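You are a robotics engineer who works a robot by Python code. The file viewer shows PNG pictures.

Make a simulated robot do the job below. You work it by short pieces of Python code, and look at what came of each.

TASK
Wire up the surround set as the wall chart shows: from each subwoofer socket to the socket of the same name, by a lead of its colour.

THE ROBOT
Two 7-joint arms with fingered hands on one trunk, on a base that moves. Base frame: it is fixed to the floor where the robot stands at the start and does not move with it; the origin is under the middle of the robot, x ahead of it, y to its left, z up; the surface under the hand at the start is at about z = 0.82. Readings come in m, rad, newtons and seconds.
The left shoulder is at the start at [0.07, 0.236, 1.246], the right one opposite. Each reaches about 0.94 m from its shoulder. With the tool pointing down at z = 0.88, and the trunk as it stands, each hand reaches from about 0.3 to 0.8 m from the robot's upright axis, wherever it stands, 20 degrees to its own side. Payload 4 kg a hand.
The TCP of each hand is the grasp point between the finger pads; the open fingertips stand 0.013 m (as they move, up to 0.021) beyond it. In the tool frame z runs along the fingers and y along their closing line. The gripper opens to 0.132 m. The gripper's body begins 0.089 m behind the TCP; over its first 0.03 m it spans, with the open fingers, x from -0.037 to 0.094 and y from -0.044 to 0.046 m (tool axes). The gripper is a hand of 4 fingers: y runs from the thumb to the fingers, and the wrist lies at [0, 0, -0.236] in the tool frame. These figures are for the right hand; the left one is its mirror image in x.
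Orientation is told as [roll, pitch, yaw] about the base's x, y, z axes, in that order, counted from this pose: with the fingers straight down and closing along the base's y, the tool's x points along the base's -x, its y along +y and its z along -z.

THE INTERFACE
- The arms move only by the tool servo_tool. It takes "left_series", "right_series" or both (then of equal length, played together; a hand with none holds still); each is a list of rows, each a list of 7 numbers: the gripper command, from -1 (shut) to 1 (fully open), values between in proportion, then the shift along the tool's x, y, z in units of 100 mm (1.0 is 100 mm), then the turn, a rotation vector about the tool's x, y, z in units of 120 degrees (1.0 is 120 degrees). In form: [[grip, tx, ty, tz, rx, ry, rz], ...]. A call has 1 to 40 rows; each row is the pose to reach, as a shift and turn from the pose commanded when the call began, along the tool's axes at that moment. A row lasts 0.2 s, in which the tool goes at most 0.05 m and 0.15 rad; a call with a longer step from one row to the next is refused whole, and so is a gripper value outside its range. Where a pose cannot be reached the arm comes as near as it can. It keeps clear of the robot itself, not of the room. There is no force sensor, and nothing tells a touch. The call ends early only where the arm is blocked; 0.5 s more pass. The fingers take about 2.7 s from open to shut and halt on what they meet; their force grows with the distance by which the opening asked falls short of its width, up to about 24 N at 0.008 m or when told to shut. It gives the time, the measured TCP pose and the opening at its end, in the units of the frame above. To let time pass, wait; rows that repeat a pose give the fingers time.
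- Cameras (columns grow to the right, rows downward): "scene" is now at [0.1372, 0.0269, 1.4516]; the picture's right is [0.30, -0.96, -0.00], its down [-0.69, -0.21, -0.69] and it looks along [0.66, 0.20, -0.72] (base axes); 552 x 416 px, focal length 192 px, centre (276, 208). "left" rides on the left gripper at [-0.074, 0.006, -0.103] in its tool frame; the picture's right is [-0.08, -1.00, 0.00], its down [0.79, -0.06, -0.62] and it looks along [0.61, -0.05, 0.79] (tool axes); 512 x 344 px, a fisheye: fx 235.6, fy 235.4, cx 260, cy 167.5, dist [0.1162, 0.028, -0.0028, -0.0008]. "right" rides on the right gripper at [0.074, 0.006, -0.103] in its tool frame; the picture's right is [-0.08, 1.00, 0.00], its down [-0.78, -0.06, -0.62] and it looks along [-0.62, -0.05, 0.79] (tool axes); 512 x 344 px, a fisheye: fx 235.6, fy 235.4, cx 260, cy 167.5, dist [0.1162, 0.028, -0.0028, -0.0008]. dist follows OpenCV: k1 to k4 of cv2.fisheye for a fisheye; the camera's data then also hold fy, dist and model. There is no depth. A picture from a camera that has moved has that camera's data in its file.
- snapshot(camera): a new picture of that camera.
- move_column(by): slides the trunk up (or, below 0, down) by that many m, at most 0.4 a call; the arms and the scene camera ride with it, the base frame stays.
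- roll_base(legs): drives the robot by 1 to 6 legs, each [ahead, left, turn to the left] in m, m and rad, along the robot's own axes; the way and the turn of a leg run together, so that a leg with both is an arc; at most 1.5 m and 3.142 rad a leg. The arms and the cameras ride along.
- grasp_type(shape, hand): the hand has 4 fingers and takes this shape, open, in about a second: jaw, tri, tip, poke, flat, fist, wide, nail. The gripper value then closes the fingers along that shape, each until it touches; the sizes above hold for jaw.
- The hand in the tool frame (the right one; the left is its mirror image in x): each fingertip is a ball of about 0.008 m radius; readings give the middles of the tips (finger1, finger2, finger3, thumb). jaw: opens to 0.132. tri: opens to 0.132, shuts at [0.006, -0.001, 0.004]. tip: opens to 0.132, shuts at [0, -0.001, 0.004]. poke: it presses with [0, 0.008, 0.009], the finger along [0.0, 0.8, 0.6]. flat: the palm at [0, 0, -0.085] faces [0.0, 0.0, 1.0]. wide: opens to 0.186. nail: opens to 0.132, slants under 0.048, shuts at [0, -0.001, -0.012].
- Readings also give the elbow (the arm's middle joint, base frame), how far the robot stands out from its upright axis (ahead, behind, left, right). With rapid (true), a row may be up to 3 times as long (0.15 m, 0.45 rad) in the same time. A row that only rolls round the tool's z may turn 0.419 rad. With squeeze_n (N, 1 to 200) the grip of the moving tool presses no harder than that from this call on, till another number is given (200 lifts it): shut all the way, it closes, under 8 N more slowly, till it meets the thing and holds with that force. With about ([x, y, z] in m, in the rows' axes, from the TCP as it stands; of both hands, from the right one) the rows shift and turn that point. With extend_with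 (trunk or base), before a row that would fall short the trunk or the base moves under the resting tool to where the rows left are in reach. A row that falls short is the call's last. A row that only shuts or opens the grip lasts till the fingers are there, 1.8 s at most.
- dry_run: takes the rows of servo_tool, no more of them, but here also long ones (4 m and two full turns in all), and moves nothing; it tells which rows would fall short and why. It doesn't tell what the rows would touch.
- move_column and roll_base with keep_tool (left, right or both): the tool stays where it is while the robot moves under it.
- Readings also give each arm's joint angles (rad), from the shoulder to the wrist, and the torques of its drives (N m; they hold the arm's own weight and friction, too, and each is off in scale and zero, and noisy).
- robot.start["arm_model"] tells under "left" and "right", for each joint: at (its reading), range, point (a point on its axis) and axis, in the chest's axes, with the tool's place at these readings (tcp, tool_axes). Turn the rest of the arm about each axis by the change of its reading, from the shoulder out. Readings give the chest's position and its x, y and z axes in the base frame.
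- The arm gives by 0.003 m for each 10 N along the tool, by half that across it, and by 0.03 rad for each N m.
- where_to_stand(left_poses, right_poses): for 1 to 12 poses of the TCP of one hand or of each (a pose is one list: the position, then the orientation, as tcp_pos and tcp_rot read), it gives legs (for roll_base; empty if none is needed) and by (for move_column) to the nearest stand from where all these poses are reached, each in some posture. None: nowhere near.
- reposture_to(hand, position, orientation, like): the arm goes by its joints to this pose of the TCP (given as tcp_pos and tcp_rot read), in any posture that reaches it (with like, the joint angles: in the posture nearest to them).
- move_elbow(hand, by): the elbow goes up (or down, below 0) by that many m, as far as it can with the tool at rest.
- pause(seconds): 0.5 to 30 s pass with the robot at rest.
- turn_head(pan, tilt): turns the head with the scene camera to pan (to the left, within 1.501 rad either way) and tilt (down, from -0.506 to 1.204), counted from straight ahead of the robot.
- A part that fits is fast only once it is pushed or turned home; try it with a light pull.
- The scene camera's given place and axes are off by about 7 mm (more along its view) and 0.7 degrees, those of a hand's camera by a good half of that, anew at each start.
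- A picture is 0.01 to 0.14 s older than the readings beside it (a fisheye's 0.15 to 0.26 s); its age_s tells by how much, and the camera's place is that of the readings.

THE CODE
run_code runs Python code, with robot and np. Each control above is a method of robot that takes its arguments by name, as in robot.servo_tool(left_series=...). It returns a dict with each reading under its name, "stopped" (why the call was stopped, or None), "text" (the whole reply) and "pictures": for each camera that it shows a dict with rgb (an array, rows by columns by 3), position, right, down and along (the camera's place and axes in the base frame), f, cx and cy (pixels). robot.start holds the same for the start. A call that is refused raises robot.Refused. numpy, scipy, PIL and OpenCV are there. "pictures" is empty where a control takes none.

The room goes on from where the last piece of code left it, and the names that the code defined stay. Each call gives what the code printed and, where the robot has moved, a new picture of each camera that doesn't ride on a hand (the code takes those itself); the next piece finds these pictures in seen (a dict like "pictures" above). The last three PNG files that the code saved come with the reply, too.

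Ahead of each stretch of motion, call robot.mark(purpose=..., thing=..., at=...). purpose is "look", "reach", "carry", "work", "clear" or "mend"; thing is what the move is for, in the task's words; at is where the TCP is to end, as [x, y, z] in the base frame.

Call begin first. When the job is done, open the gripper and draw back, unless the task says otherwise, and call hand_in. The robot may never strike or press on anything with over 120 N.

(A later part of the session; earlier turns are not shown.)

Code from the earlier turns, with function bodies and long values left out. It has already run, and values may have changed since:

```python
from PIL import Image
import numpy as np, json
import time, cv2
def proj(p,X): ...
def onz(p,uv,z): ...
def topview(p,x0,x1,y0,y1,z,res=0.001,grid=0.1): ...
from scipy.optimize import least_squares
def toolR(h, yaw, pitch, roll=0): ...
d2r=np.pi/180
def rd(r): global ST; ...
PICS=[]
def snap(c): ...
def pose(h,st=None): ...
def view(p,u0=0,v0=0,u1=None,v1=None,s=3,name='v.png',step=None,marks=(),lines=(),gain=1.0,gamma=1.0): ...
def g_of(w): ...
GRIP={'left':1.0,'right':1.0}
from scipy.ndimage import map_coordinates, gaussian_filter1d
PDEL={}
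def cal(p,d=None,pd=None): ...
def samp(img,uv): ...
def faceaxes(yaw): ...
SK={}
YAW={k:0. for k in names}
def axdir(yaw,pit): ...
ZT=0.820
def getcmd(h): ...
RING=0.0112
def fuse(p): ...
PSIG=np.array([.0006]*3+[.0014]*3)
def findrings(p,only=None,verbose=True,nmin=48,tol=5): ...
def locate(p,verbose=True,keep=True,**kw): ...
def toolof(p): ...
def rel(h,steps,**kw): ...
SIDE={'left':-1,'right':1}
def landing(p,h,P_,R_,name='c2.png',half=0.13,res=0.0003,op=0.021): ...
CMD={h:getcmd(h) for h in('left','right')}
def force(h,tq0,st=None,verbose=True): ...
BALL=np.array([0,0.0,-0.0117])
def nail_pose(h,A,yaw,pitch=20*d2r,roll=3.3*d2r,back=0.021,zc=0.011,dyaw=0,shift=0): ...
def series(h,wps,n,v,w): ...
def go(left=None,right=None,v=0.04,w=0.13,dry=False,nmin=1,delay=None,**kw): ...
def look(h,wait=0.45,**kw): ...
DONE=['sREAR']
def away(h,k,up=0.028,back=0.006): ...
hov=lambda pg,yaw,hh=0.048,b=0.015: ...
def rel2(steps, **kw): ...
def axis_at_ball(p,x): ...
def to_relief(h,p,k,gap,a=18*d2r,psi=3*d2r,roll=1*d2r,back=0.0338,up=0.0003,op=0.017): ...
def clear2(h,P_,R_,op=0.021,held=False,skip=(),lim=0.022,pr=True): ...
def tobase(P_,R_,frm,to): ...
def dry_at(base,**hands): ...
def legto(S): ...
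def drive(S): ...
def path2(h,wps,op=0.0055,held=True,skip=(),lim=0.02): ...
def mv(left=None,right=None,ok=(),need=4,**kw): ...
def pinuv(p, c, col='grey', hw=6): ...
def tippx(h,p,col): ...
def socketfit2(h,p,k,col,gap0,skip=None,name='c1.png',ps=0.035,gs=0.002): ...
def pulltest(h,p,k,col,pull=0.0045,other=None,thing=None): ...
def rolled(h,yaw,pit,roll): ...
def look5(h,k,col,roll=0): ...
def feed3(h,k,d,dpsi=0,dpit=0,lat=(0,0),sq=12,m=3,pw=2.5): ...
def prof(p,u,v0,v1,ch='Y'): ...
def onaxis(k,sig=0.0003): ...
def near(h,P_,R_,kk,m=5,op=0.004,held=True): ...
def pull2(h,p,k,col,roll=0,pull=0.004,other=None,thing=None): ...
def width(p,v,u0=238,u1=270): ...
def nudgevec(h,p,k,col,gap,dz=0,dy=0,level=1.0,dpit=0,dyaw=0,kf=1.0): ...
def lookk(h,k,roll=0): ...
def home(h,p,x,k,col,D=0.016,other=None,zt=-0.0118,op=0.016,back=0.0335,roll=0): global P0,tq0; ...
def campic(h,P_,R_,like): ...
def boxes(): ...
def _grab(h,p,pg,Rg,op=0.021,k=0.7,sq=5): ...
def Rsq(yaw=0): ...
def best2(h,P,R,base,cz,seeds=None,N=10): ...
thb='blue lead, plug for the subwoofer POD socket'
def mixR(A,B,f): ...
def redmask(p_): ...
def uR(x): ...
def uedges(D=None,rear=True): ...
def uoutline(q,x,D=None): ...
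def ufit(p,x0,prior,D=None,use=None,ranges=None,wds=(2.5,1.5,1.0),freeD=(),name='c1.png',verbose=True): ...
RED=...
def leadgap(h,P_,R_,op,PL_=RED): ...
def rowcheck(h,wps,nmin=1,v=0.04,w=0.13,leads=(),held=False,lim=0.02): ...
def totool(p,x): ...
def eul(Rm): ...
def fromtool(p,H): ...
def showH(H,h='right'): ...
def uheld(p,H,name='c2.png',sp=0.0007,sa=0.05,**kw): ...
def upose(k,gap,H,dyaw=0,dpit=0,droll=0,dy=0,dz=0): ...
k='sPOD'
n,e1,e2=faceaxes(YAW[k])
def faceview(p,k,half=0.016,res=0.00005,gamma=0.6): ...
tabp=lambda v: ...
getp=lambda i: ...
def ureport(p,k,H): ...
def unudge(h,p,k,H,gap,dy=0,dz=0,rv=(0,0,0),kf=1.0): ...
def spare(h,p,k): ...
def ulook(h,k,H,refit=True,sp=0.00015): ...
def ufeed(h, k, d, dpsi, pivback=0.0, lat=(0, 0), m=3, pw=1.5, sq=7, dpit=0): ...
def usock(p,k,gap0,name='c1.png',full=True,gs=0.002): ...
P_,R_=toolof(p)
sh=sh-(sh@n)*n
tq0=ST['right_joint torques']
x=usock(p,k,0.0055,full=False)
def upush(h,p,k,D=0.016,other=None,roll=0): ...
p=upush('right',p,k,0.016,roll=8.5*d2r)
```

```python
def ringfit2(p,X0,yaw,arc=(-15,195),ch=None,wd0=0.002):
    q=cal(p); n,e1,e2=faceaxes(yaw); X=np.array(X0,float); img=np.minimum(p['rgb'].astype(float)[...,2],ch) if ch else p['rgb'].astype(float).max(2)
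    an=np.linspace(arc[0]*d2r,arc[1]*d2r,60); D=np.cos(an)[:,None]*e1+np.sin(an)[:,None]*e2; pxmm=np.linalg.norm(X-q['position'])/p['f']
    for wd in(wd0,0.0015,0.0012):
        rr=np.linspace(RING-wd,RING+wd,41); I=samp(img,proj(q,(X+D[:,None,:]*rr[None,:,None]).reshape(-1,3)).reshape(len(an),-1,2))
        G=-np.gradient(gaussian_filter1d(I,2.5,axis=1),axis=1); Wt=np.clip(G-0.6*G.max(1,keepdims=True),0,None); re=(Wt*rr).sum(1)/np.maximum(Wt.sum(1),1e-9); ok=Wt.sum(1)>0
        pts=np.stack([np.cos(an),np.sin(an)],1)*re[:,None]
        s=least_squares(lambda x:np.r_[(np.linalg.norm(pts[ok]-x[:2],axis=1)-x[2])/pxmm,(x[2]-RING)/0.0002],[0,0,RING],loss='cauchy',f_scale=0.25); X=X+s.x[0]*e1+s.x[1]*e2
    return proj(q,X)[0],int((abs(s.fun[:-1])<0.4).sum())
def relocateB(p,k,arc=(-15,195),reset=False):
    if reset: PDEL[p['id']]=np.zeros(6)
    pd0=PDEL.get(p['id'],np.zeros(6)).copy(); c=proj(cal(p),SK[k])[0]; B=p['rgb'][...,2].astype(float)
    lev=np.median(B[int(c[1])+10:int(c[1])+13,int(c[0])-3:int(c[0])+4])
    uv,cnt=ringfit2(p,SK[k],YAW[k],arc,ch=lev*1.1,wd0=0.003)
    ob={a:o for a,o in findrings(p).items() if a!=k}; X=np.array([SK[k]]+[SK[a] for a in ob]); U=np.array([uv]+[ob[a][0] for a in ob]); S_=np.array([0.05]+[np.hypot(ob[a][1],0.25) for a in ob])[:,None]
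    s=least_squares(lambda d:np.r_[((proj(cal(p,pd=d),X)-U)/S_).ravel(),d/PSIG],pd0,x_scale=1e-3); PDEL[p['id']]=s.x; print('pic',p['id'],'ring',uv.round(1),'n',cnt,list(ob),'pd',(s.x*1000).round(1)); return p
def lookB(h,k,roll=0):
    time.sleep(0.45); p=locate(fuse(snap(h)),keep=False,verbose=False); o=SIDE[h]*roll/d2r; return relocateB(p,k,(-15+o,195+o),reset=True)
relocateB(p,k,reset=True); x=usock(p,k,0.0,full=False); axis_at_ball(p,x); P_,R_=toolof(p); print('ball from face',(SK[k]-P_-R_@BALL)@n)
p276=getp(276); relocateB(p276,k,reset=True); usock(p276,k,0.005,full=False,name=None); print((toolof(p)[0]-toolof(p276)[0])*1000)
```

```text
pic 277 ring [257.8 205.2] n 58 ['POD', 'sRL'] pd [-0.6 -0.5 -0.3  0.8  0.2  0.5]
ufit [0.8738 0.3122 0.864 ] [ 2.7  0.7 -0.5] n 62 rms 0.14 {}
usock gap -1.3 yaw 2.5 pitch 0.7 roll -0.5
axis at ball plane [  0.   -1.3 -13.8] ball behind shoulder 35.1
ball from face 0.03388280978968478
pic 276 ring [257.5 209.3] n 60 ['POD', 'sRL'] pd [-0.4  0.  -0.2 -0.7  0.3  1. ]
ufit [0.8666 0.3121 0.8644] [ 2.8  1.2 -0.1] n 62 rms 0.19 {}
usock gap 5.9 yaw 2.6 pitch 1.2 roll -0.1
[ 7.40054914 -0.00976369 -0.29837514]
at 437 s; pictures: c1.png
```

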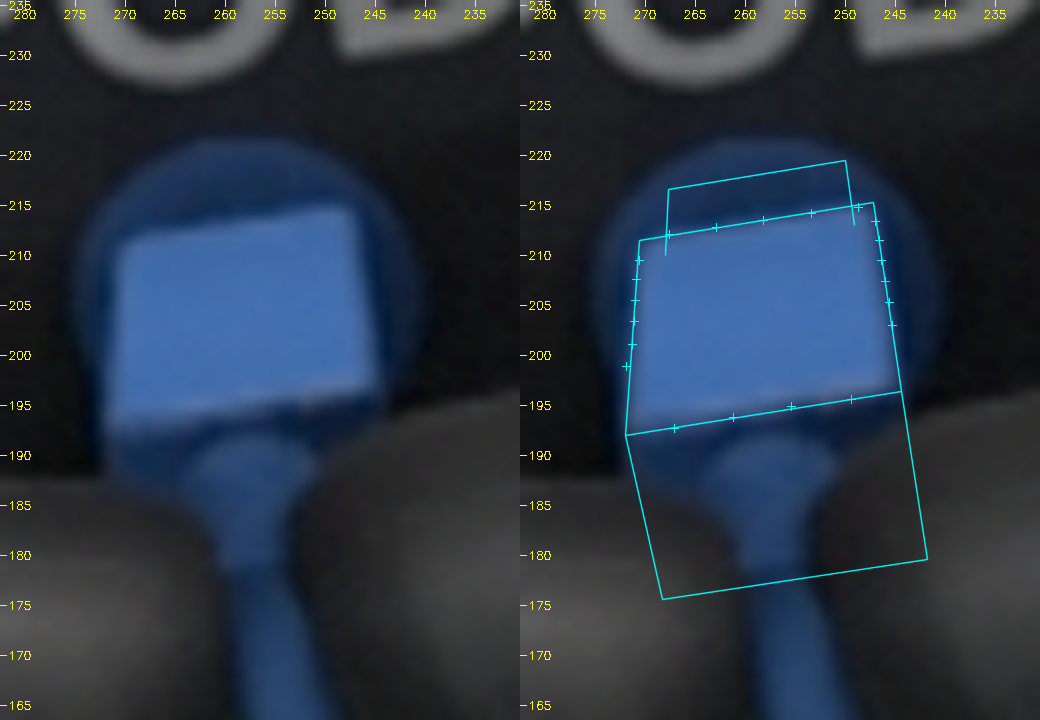

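```python
def upull(h,p,k,roll=0,pull=0.004,other=None,thing=None):
    n=axdir(YAW[k],0); P_=toolof(p)[0]; back=(CMD[h][0]-P_)@n+pull
    robot.mark(purpose='work',thing=thing,at=[float(a) for a in P_])
    st={h:[(-1,-n*back*f) for f in(0.4,0.8,1)]}
    if other: st[other[0]]=[(GRIP[other[0]],np.array(other[1])*f) for f in(0.4,0.8,1)]
    rel2(st); F=force(h,tq0); p2=lookB(h,k,roll); x=usock(p2,k,0.0,full=False); print('moved back %.1f mm'%(-(toolof(p2)[0]-P_)@n*1000)); return p2
p=upull('right',p,k,8.5*d2r,thing=thb)
ps=snap('scene'); im=topview(cal(ps),0.36,0.70,-0.10,0.30,ZT+0.005,0.0005,0.05); Image.fromarray(im).save('v.png')
```

```text
right 3 rows; err mm [ 2.6 -0.3 -0.4] open 0.0003 stopped None
force on world N [-6.8  0.9  1.8] res [ 0.18  0.26 -0.16  0.13  0.01  0.   -0.04]
pic 278 ring [256.3 203.8] n 60 ['POD', 'sRL'] pd [-0.5  0.6  0.3 -1.   0.2  0.6]
ufit [0.8735 0.3123 0.8643] [ 1.6 -0.5  0.1] n 62 rms 0.18 {}
usock gap -1.0 yaw 1.4 pitch -0.5 roll 0.1
moved back 1.6 mm
at 437 s; pictures: scene, c1.png, v.png
```

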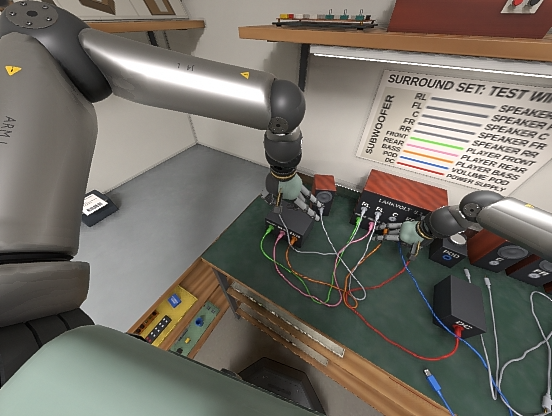

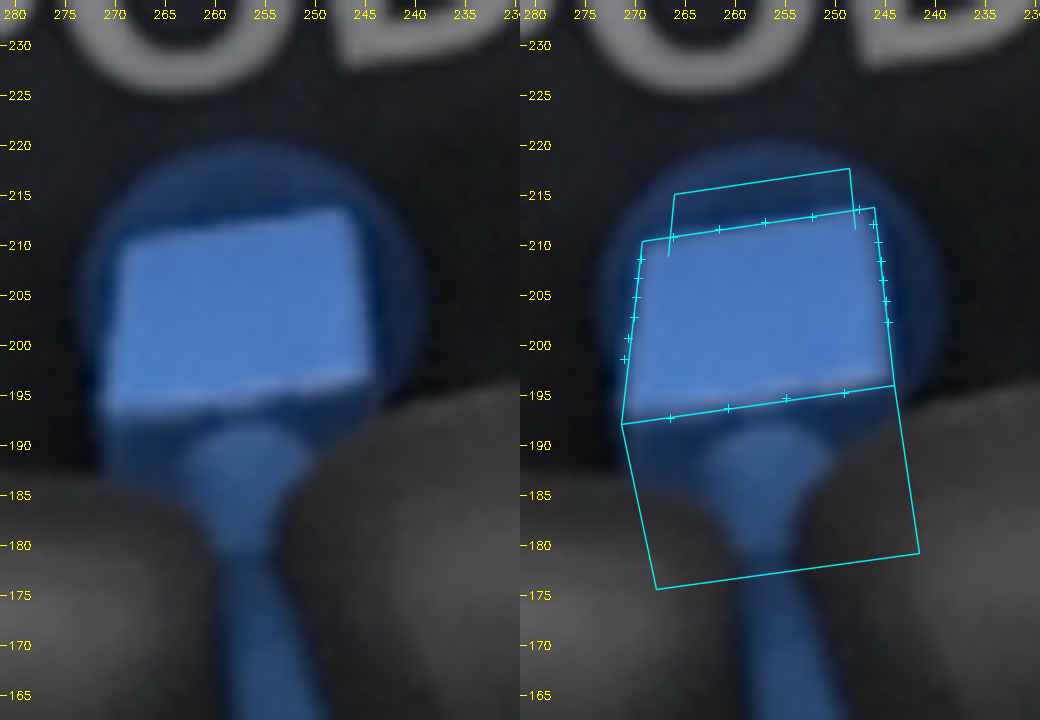

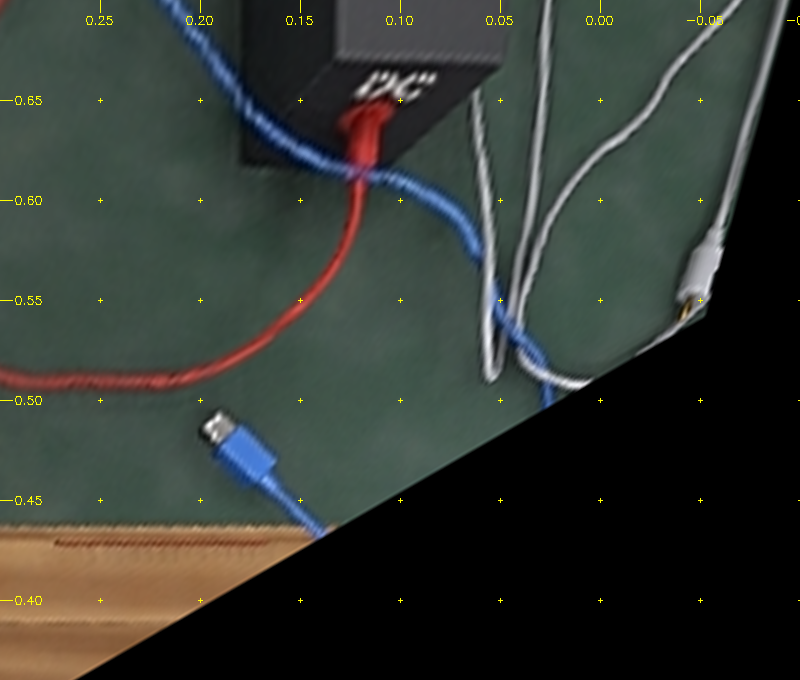

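```python
DONE.append('sPOD'); thb2='blue lead, plug for the volume pod'
ps=snap('scene'); 
A2=np.array([0.4835,0.190,0.825]); y2=48*d2r
pg,Rg=nail_pose('right',A2,y2,15*d2r,2*d2r,0.021,0.0099,0); print(pg,best2('right',pg,Rg,ST['robot x, y, heading'],1.24)); ph=hov(pg,y2,0.045,0.012)
P0_,R0_=CMD['right']; pa=away('right',k,up=0.03,back=0.014)[0]
wr=[(pa,R0_,g_of(0.025)),(np.array([0.73,0.29,0.95]),mixR(R0_,Rg,0.2)),(np.array([0.55,0.21,0.95]),mixR(R0_,Rg,0.75)),(ph,Rg)]
rowcheck('right',wr,leads=[RED]); r=go(right=wr,dry=True); print(dry_at(ST['robot x, y, heading'],right=[(ph,Rg),(pg,Rg)]))
```

```text
[0.47144865 0.1767721  0.81830548] ('ok', 0.05, [0.9, 1.76, -1.58, 2.46, -0.74, -0.37, -0.12], [0.3, -0.11, 1.26])
right 14 rows {'plug sPOD': (2.0, 'f2', 0), 'plug sDC': (9.0, 'thD', 0), 'plug sFL': (0.0, 'f3', 1), 'lead0': (45.9, 'th', 13)}
14 rows; right hand would fall short: row 10, 11, 12, 13, 14 (row 10: joint 4 at its end (1 is at the shoulder); short by 0.011 m and 0.017 rad; the last pose is in reach with the trunk moved by 0.05 m; with extend_with the robot looks for a place from which the rows are in reach)
right
right hand would fall short: row 1 (row 1: joint 4 at its end (1 is at the shoulder); short by 0.039 m and 0.07 rad; another posture of the arm reaches the last pose; with extend_with the robot looks for a place from which the rows are in reach) right
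at 437 s; pictures: scene
```

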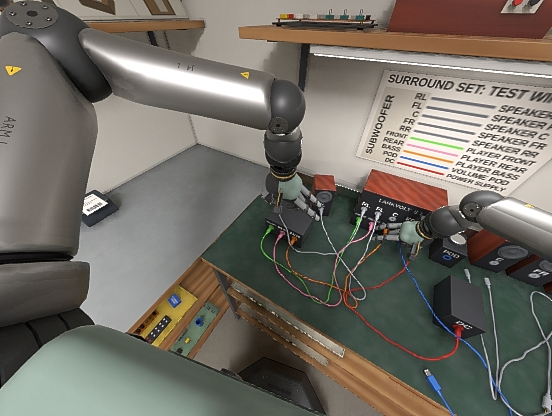

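```python
P0_,R0_=CMD['right']; u=np.clip((pose('right')[0]-P0_)@n,-0.002,0.004)*n
wr=[(P0_+u+np.array([-0.006,-0.003,0.015]),R0_,g_of(0.018)),(P0_+np.array([-0.035,-0.026,0.028]),R0_)]
rowcheck('right',wr,nmin=4)
robot.mark(purpose='clear',thing=thb,at=[float(a) for a in wr[-1][0]+np.array([0,0,0.08])])
rows=[[g_of(0.018)]+[float(a) for a in R0_.T@u*10]+[0,0,0]]*2+series('right',wr,4,0.04,0.13)
r=rd(robot.servo_tool(right_series=rows,squeeze_n=20)); GRIP['right']=g_of(0.018); print(r['stopped'])
r=rd(robot.move_column(by=0.08)); print(r['stopped'],r['chest position'])
for h in('left','right'): CMD[h]=getcmd(h)
P0_,R0_=CMD['right']
wr=[(np.array([0.60,0.225,0.96]),mixR(R0_,Rg,0.6),g_of(0.025)),(ph,Rg)]
rowcheck('right',wr,leads=[RED]); r=go(right=wr,dry=True); r=go(right=wr+[(pg,Rg)],dry=True)
```

```text
right 4 rows {'plug sPOD': (0.0, 'f2', 0), 'plug sDC': (8.0, 'thD', 0), 'plug sFL': (6.0, 'f3', 1), 'plug sREAR': (16.0, 'f1', 0), 'plug sBASS': (18.0, 'f2D', 0)}
None
None [0.133, 0.4505, 1.3183]
left cmd [0.6201 0.6801 1.1195] [ 6.0000e-04  2.1120e-01 -2.8807e+00] res 0.001 meas [0.6206, 0.6806, 1.1205] [-0.007, 0.209, -2.88] 0.8
right cmd [0.8015 0.2886 0.9616] [ 0.155  -0.3257  0.067 ] res 0.001 meas [0.8027, 0.2882, 0.9604] [0.15, -0.326, 0.063] 0.7
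right 12 rows {'lead0': (44.4, 'th', 10)}
12 rows; every row is in reach
right
13 rows; every row is in reach
right
at 441 s; pictures: scene
```

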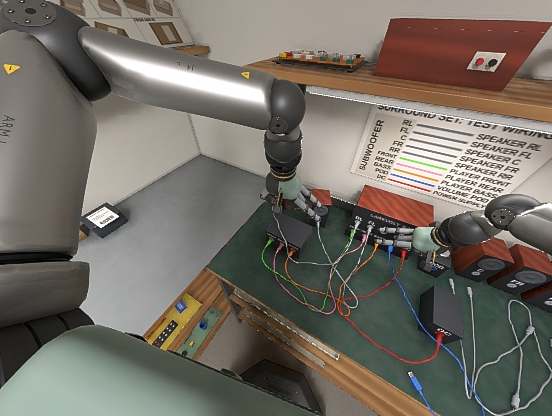

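```python
robot.mark(purpose='look',thing='blue and grey leads',at=[float(a) for a in CMD['right'][0]])
r=rd(robot.turn_head(pan=-0.85,tilt=0.85))
ps=snap('scene'); im=topview(cal(ps),0.34,1.0,-0.30,0.35,ZT+0.004,0.0006,0.05); Image.fromarray(np.clip(255*(im/255.)**0.8,0,255).astype(np.uint8)).save('v.png')
```

```text
at 442 s; pictures: scene, v.png
```

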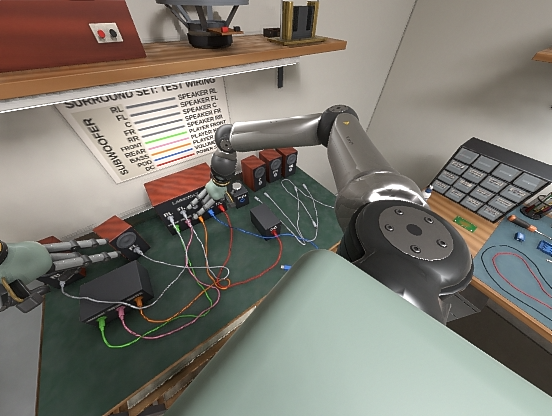

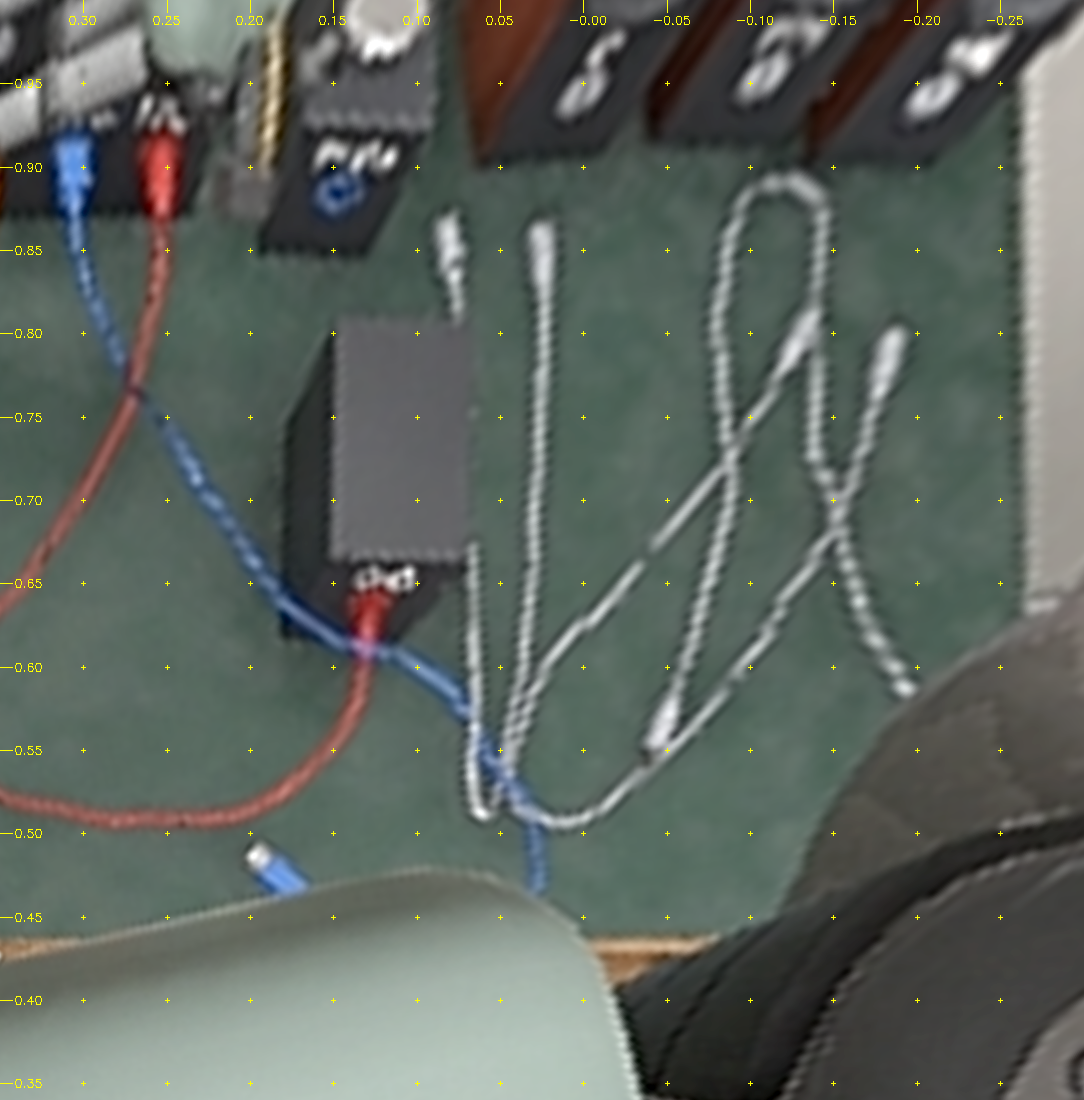

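```python
P0_,R0_=CMD['right']; Rm=toolR('right',14*d2r,10*d2r,3*d2r); Pm=np.array([0.535,0.165,0.955])
wr=[(np.array([0.68,0.24,0.965]),mixR(R0_,Rm,0.5),g_of(0.025)),(Pm,Rm)]
r=go(right=wr,dry=True); print(best2('right',Pm,Rm,ST['robot x, y, heading'],1.318)); rowcheck('right',wr)
cands=[a for a in PICS if a['cam']=='scene'][:6]; print([(a['id'],np.round(a['position'],2)) for a in cands])
p0=robot.start['pictures']['scene'] if 'pictures' in robot.start else None
ims=[topview(cal(a),0.40,0.70,-0.28,0.22,ZT+0.004,0.0005,0.05) for a in cands[:2]]; Image.fromarray(np.concatenate(ims,0)).save('v.png')
```

```text
9 rows; every row is in reach
right
('ok', 0.07, [-0.03, 1.77, -0.35, 2.44, -1.01, -0.23, 0.77], [0.36, -0.09, 1.38])
right 9 rows {}
[(0, array([0.14, 0.03, 1.45])), (3, array([0.24, 0.03, 1.45])), (9, array([0.24, 0.02, 1.45])), (31, array([0.24, 0.03, 1.45])), (32, array([0.24, 0.03, 1.45])), (35, array([0.27, 0.43, 1.45]))]
at 442 s; pictures: scene, v.png
```

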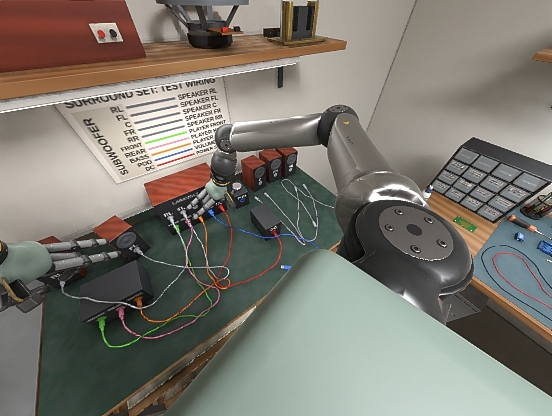

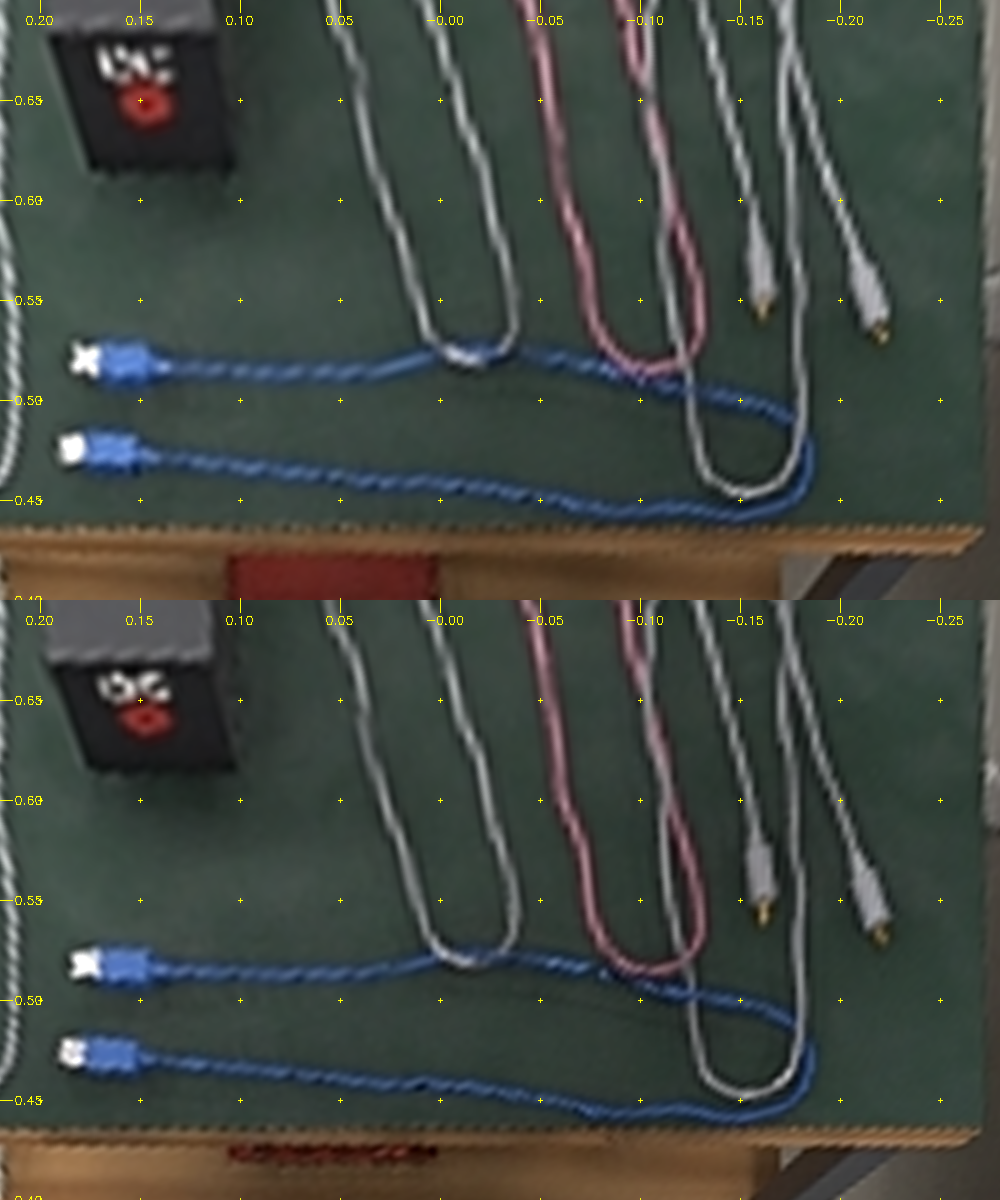

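```python
robot.mark(purpose='reach',thing=thb2,at=[float(a) for a in pg])
r=mv(right=wr,squeeze_n=20)
p=look('right',keep=False); view(p,s=2,name='v.png',gamma=0.8); pC=p
im=topview(cal(p),0.44,0.66,-0.08,0.20,ZT+0.006,0.0003,0.05); Image.fromarray(np.clip(255*(im/255.)**0.8,0,255).astype(np.uint8)).save('c1.png')
```

```text
right path {}
9 rows; every row is in reach
right
right 9 rows; err mm [-0.5  0.6  0.5] mrad [-1.  2. -5.] open 0.0238 tq [5.83, -1.07, 8.21, 2.43, 0.0, 0.41, 0.28] stopped None
pic 282 pd [ 0.2  1.4  1.2  1.9 -6.4 -0.2] {'DC': [0.9, -0.1], 'POD': [-0.2, -0.1], 'RR': [-0.0, 0.0], 'sBASS': [-0.0, 0.1], 'sC': [0.0, 0.2], 'sDC': [-0.0, 0.1], 'sFR': [-0.1, 0.1], 'sPOD': [-0.0, 0.3], 'sREAR': [0.1, -0.0], 'sRR': [0.0, 0.1], 'pBASS': [-0.1, -0.1]}
at 445 s; pictures: scene, v.png, c1.png
```

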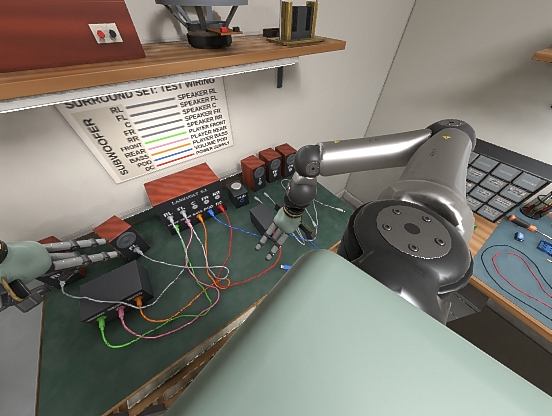

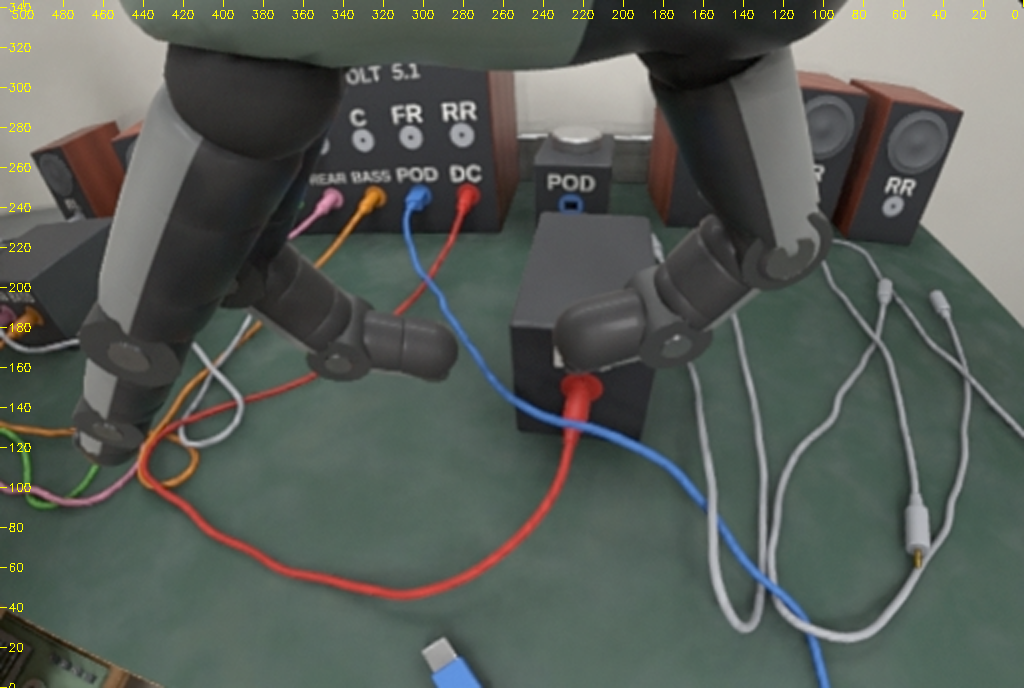

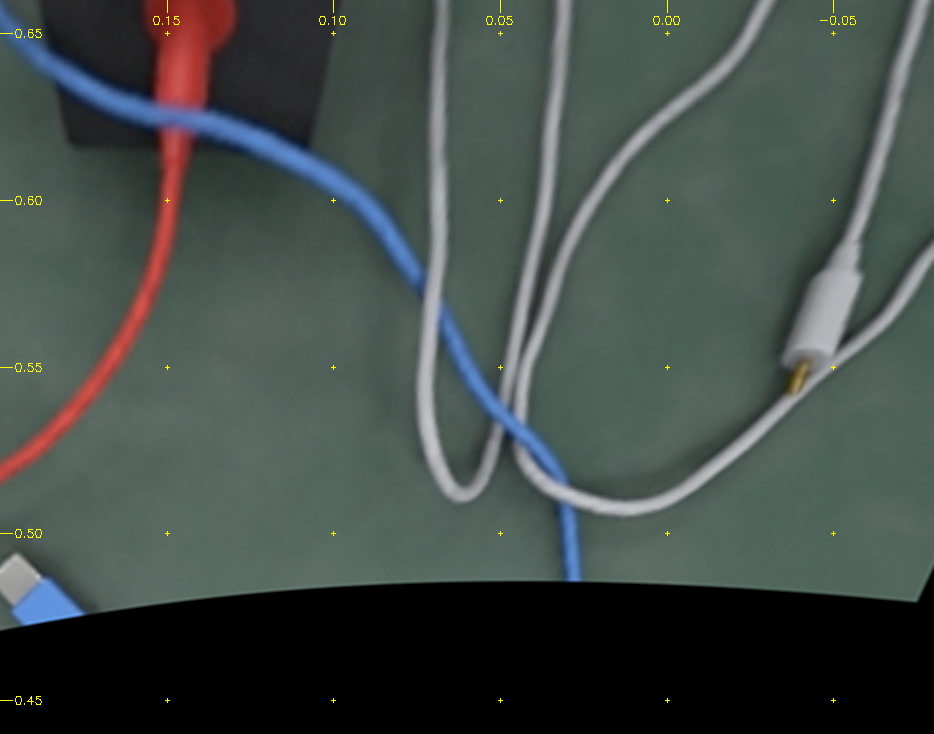

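```python
view(pC,0,100,130,240,8,'c1.png',gamma=0.8,step=10)
im=topview(cal(pC),0.50,0.92,-0.26,0.12,ZT+0.005,0.0004,0.05); Image.fromarray(np.clip(255*(im/255.)**0.8,0,255).astype(np.uint8)).save('v.png')
ims=[topview(cal(getp(i)),0.55,0.92,-0.26,-0.02,ZT+0.004,0.0005,0.05) for i in(3,32)]; Image.fromarray(np.concatenate(ims,1)).save('c2.png')
```

```text
at 445 s; pictures: c1.png, v.png, c2.png
```

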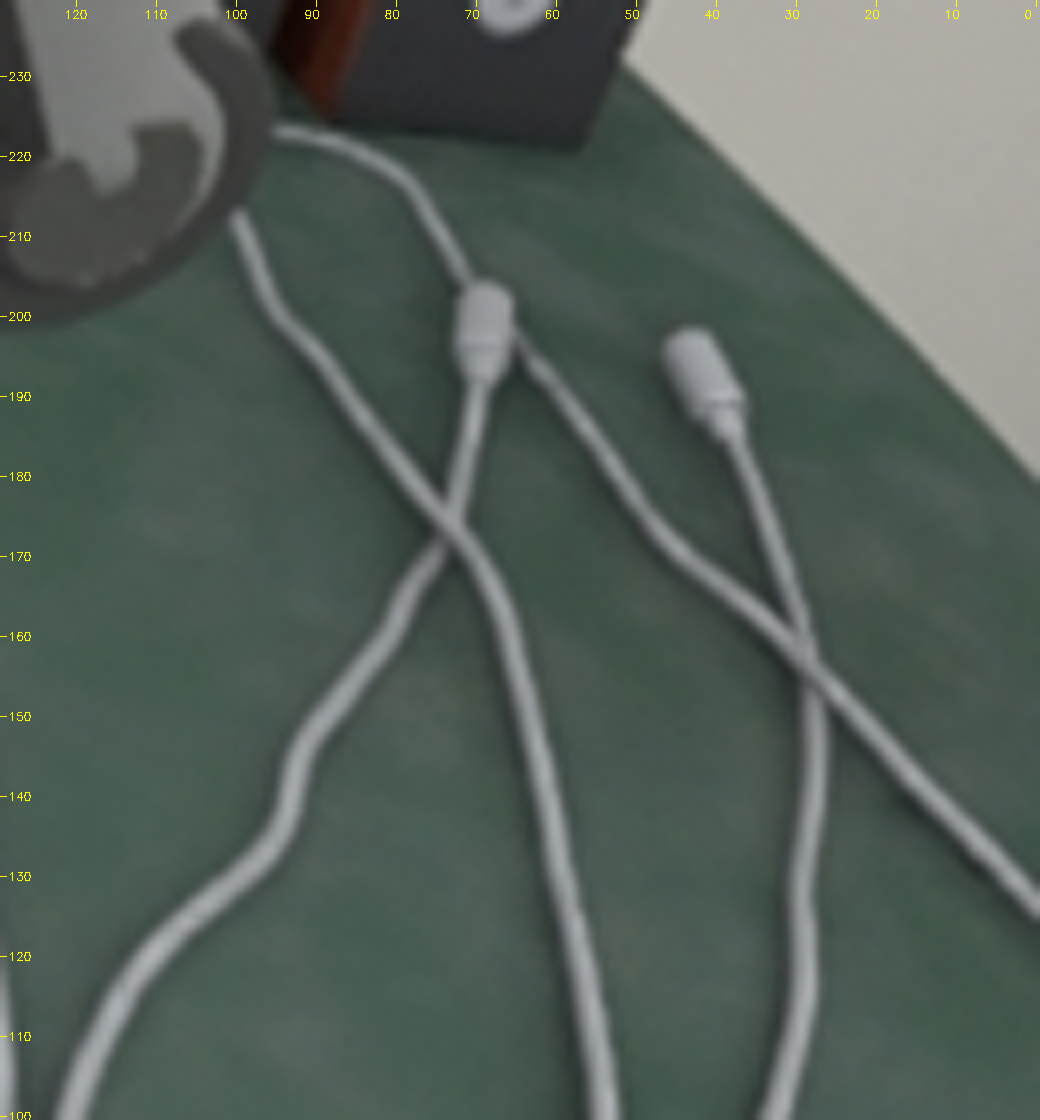

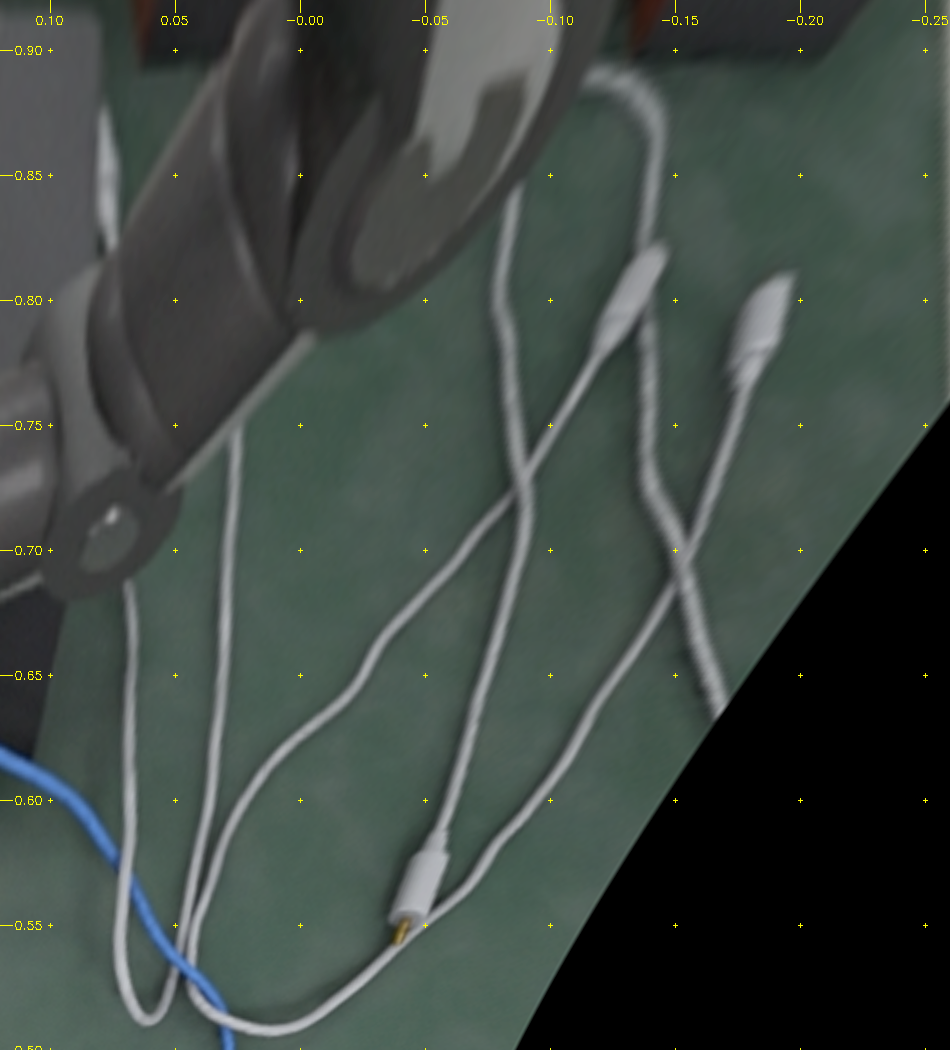

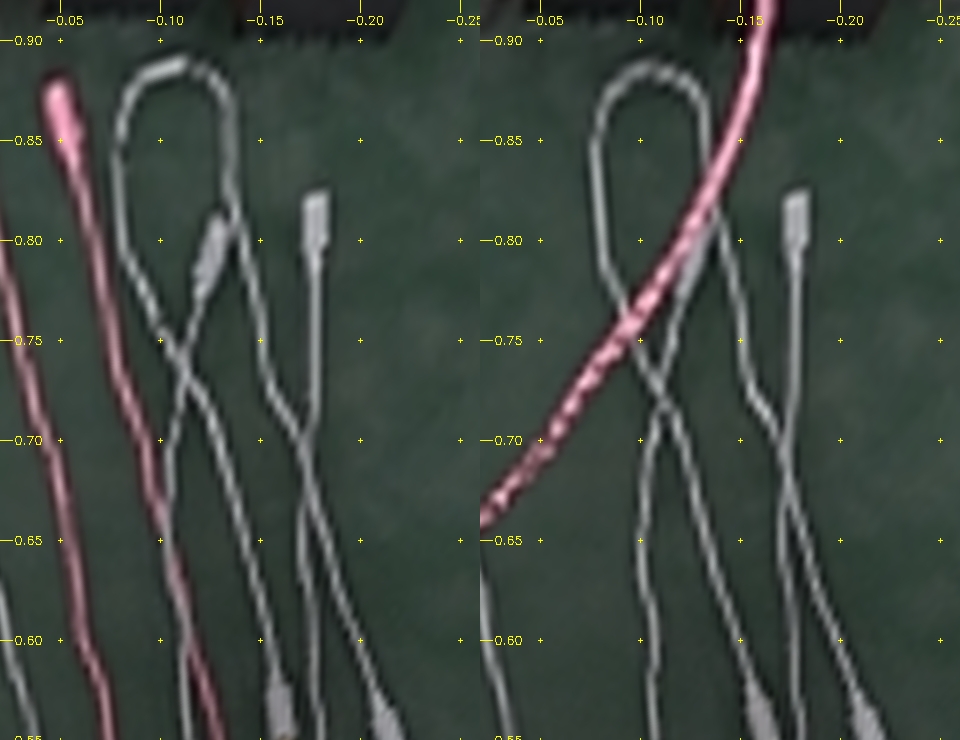

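```python
q=cal(pC); tipc=onz(q,(291.5,21.5),0.829); sh_=onz(q,(286.5,10.5),0.83); print(tipc,sh_)
A2=np.array([0.4815,0.1895,0.825]); y2=48*d2r
pg,Rg=nail_pose('right',A2,y2,15*d2r,2*d2r,0.0215,0.0099,0); ph=hov(pg,y2,0.035,0.010)
wr=[(ph,Rg,g_of(0.025))]; rowcheck('right',wr,leads=[RED])
r=mv(right=wr,squeeze_n=20)
p=look('right',keep=False); view(p,s=2,name='v.png',gamma=0.8); x2,_=ufit(p,np.r_[A2,y2,0,0],tabp,wds=(5,3,1.5,1.0),name='c1.png'); print(ST['right_joint angles'])
```

```text
[0.49026584 0.19564302 0.829     ] [0.48161605 0.18901667 0.83      ]
right 7 rows {'lead0': (41.9, 'th', 5)}
right path {}
7 rows; every row is in reach
right
right 7 rows; err mm [-1.3 -0.5  0.9] mrad [-5. -3. -4.] open 0.0239 tq [2.77, 3.48, 6.04, 5.33, 0.22, 0.56, 0.23] stopped None
pic 283 pd [-0.  -0.5 -0.4 -0.4  1.3 -1.6] {'C': [-0.1, -0.1], 'sBASS': [-0.0, -0.0], 'sREAR': [-0.1, -0.1]}
ufit [0.4819 0.1907 0.8225] [44.   0.5 -0.2] n 105 rms 0.26 {}
[1.229, 1.74, -2.047, 2.389, -0.625, -0.431, -0.276]
at 446 s; pictures: scene, v.png, c1.png
```

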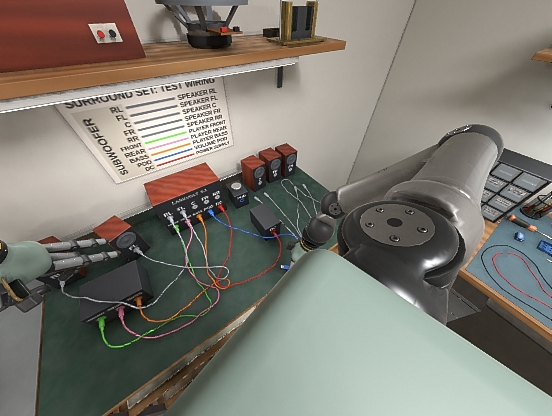

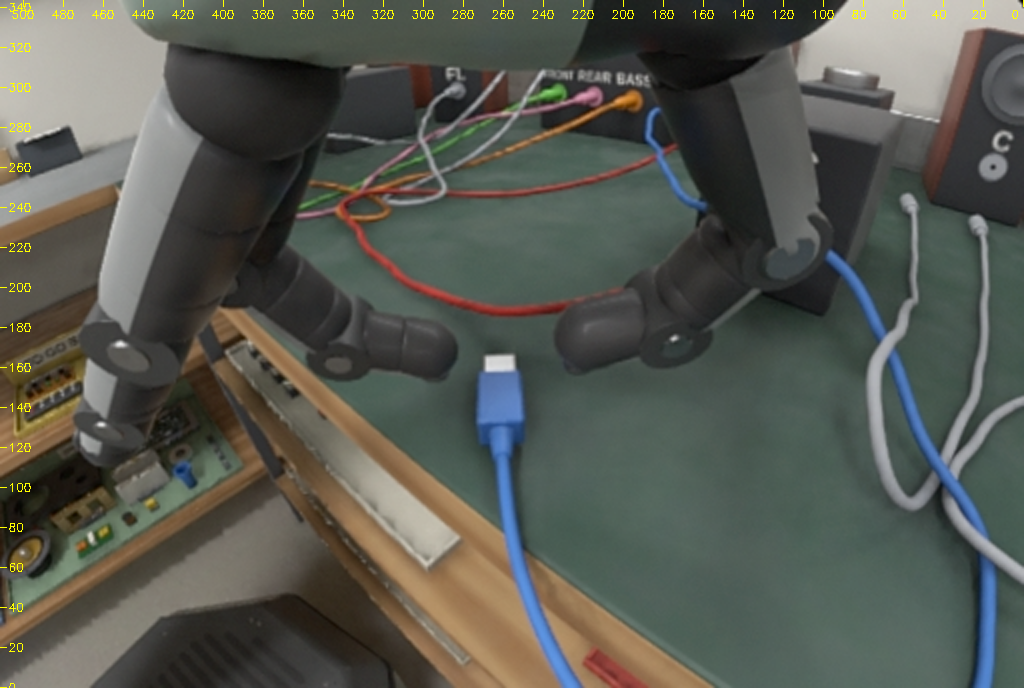

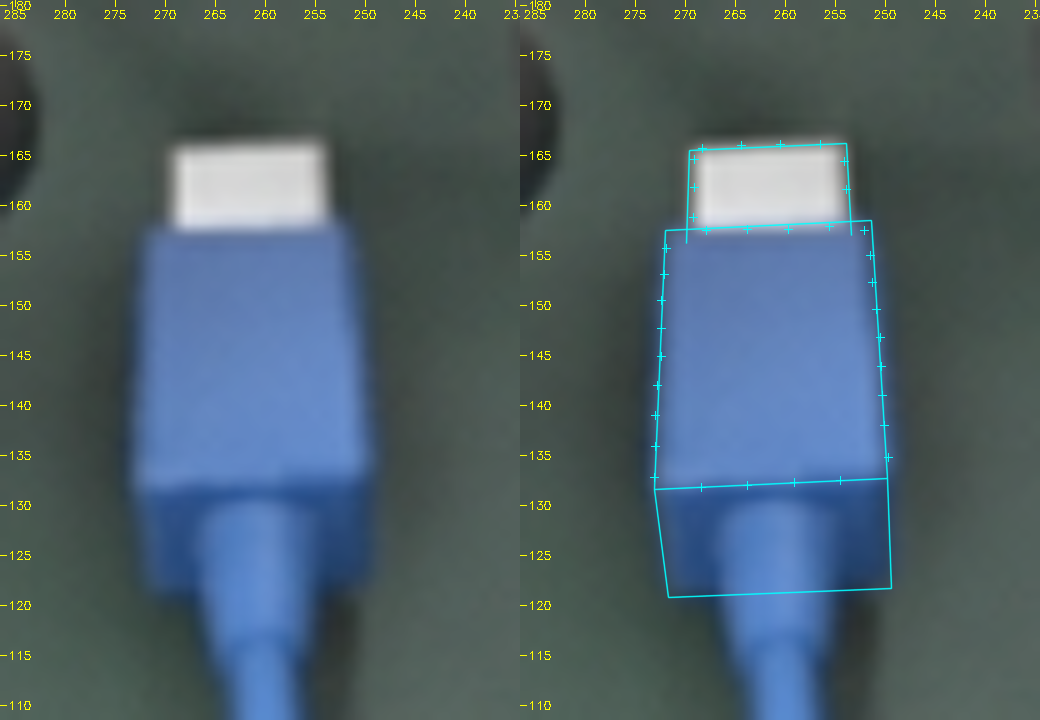

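```python
tabp=lambda v:np.array([(v[2]-ZT-0.0053)/0.00003,v[4]/0.005,v[5]/0.005])
x2,_=ufit(p,x2,tabp,name=None)
pg,Rg=nail_pose('right',x2[:3],x2[3],15*d2r,2.5*d2r,0.0208,0.0099,1*d2r); landing(p,'right',pg,Rg,op=0.025,name='v.png')
print(dry_at(ST['robot x, y, heading'],right=[(pg,Rg)]))
robot.mark(purpose='reach',thing=thb2,at=[float(a) for a in pg])
r=_grab('right',p,pg,Rg,op=0.025,k=0.3,sq=5)
p=look('right',keep=False)
xg,_=ufit(p,x2,lambda v:np.r_[(v[2]-ZT-0.0053)/0.00003,v[4]/0.01,v[5]/0.03],ranges={'bl':(0.55,1),'br':(0.55,1),'bb':(0.1,0.9)},wds=(4,2.5,1.5,1.0),name='c1.png'); HU=totool(p,xg); showH(HU)
```

```text
ufit [0.4796 0.1882 0.8253] [44.  -0.6 -0.2] n 105 rms 0.36 {}
bottoms mm: th -0.3  thD 7.0  thP 30.2  f2 1.5  f2D 9.9  f2P 35.3  f1 0.1  f1D 10.9  f3 12.0  f3D 22.8  f3P 48.0  f3K 83.2  cam 58.7  
every row is in reach right
right grab: err [ 0.1  0.7 -0. ] open 0.0109 stopped None [[0.0231, 0.0908, -0.0044], [0.0001, 0.0117, -0.0114], [-0.0222, 0.0916, -0.0043], [-0.0002, -0.0175, -0.0136]]
pic 284 pd [-0.3 -0.2 -0.2  0.3  0.6 -0.5] {'C': [-0.1, -0.1], 'sBASS': [0.3, 0.1]}
ufit [0.482  0.1907 0.8253] [45.6  0.2  0.4] n 72 rms 0.28 {}
held: shoulder [-21.3  -1.3  -1.4] rel yaw 0.6 pitch -14.7 roll -1.7
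at 449 s; pictures: scene, v.png, c1.png
```

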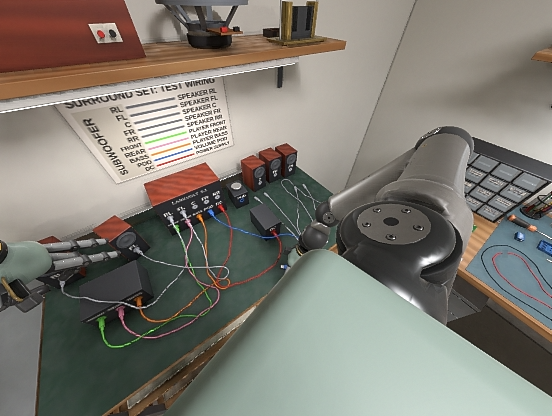

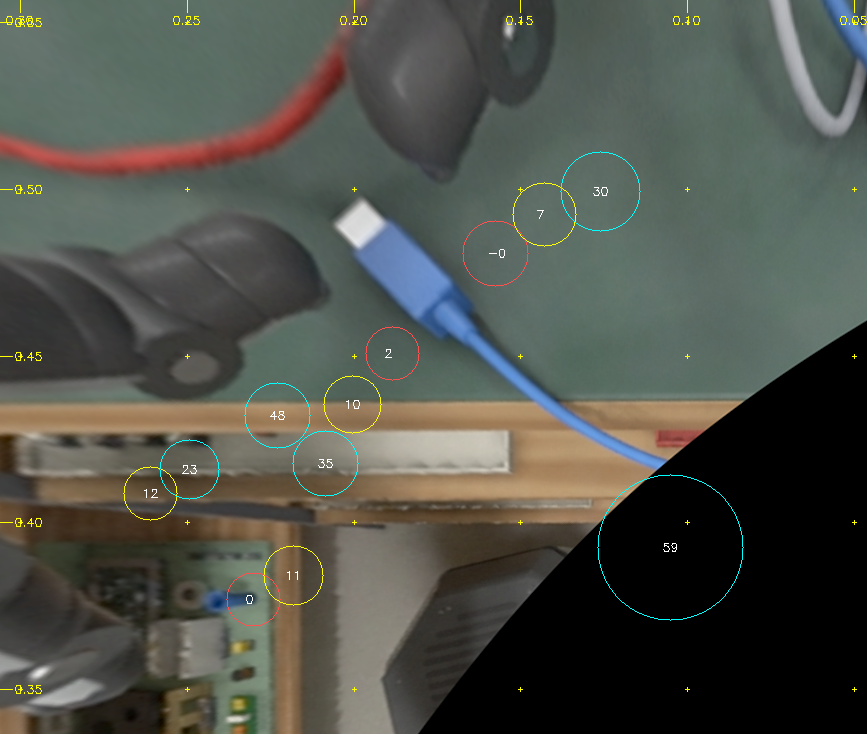

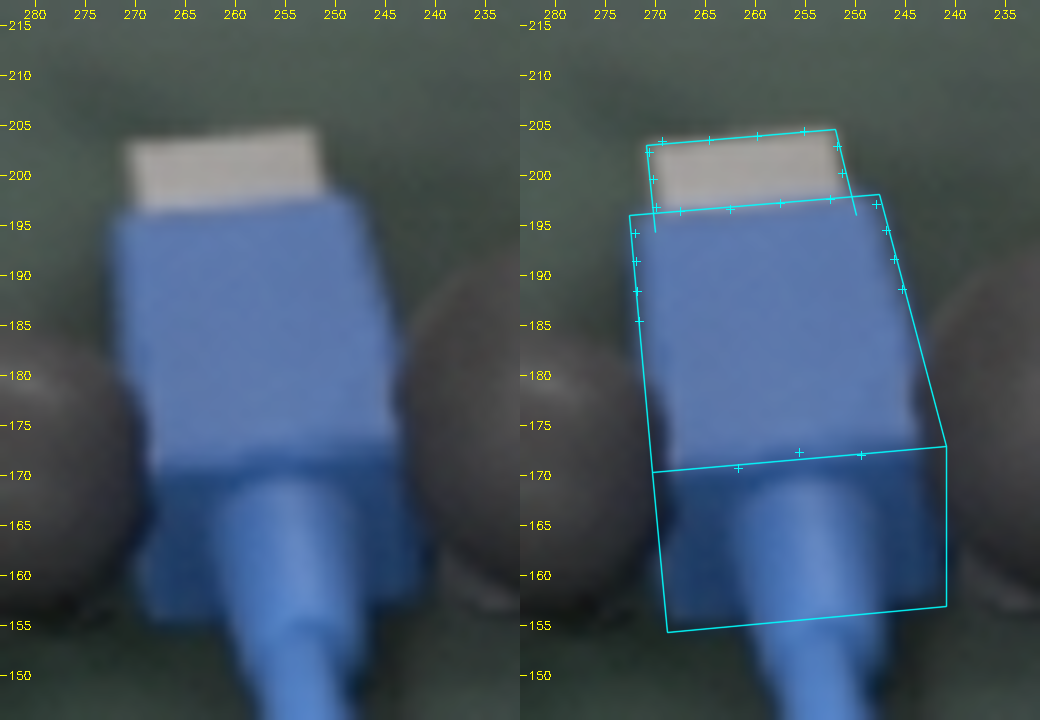

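```python
k='POD'; n,e1,e2=faceaxes(YAW[k]); print(SK[k],YAW[k]/d2r)
robot.mark(purpose='carry',thing=thb2,at=[float(a) for a in SK[k]-n*0.04])
rel('right',[(-1,(0,0,0.006)),(-1,(0,0,0.018)),(-1,(0.002,-0.004,0.042))],squeeze_n=5)
p=look('right',keep=False); HU1=uheld(p,HU,sp=0.0003)
P0_,R0_=CMD['right']; Pp,Rp=upose(k,0.012,HU1,dz=0.002); print(Pp)
Pw=np.array([0.792,0.055,0.925])
wr=[(np.array([0.495,0.135,0.92]),mixR(R0_,Rp,0.3)),(np.array([0.57,0.065,0.935]),mixR(R0_,Rp,0.75)),(np.array([0.69,0.05,0.935]),Rp),(Pw,Rp)]
w2=[(np.array([0.797,0.07,0.885]),Rp),(Pp+np.array([-0.004,-0.03,0.012]),Rp),(Pp,Rp)]
rowcheck('right',wr,leads=[RED],held=True,v=0.03); r=go(right=wr+w2,dry=True,v=0.03); rowcheck('right',wr+w2,held=True,v=0.015)
```

```text
[0.84926016 0.1603498  0.8642414 ] -2.8
right 3 rows; err mm [-0.2 -0.1 -1. ] mrad [-5. -0.  2.] open 0.0106 tq [3.82, 2.86, 6.52, 4.86, 0.25, 0.38, 0.27] stopped None
pic 285 pd [-0.6 -0.1  0.4  0.1 -0.8  0.2] {'C': [-0.3, -0.0], 'sBASS': [0.3, 0.1], 'sREAR': [0.5, 0.0]}
ufit [0.4897 0.1917 0.8607] [46.   3.2  0.9] n 72 rms 0.21 {}
held: shoulder [-28.6  -1.7   5.9] rel yaw 0.9 pitch -11.7 roll -1.2
[0.79724053 0.16504592 0.86626609]
right 16 rows {'lead0': (46.3, 'th', 0), 'DC': (18.0, 'f1', 13)}
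20 rows; every row is in reach
right
right 39 rows {'POD': (17.0, 'f3', 30), 'DC': (14.0, 'f1DP3', 33), 'plug sDC': (4.0, 'f3', 38)}
at 451 s; pictures: scene, c2.png
```

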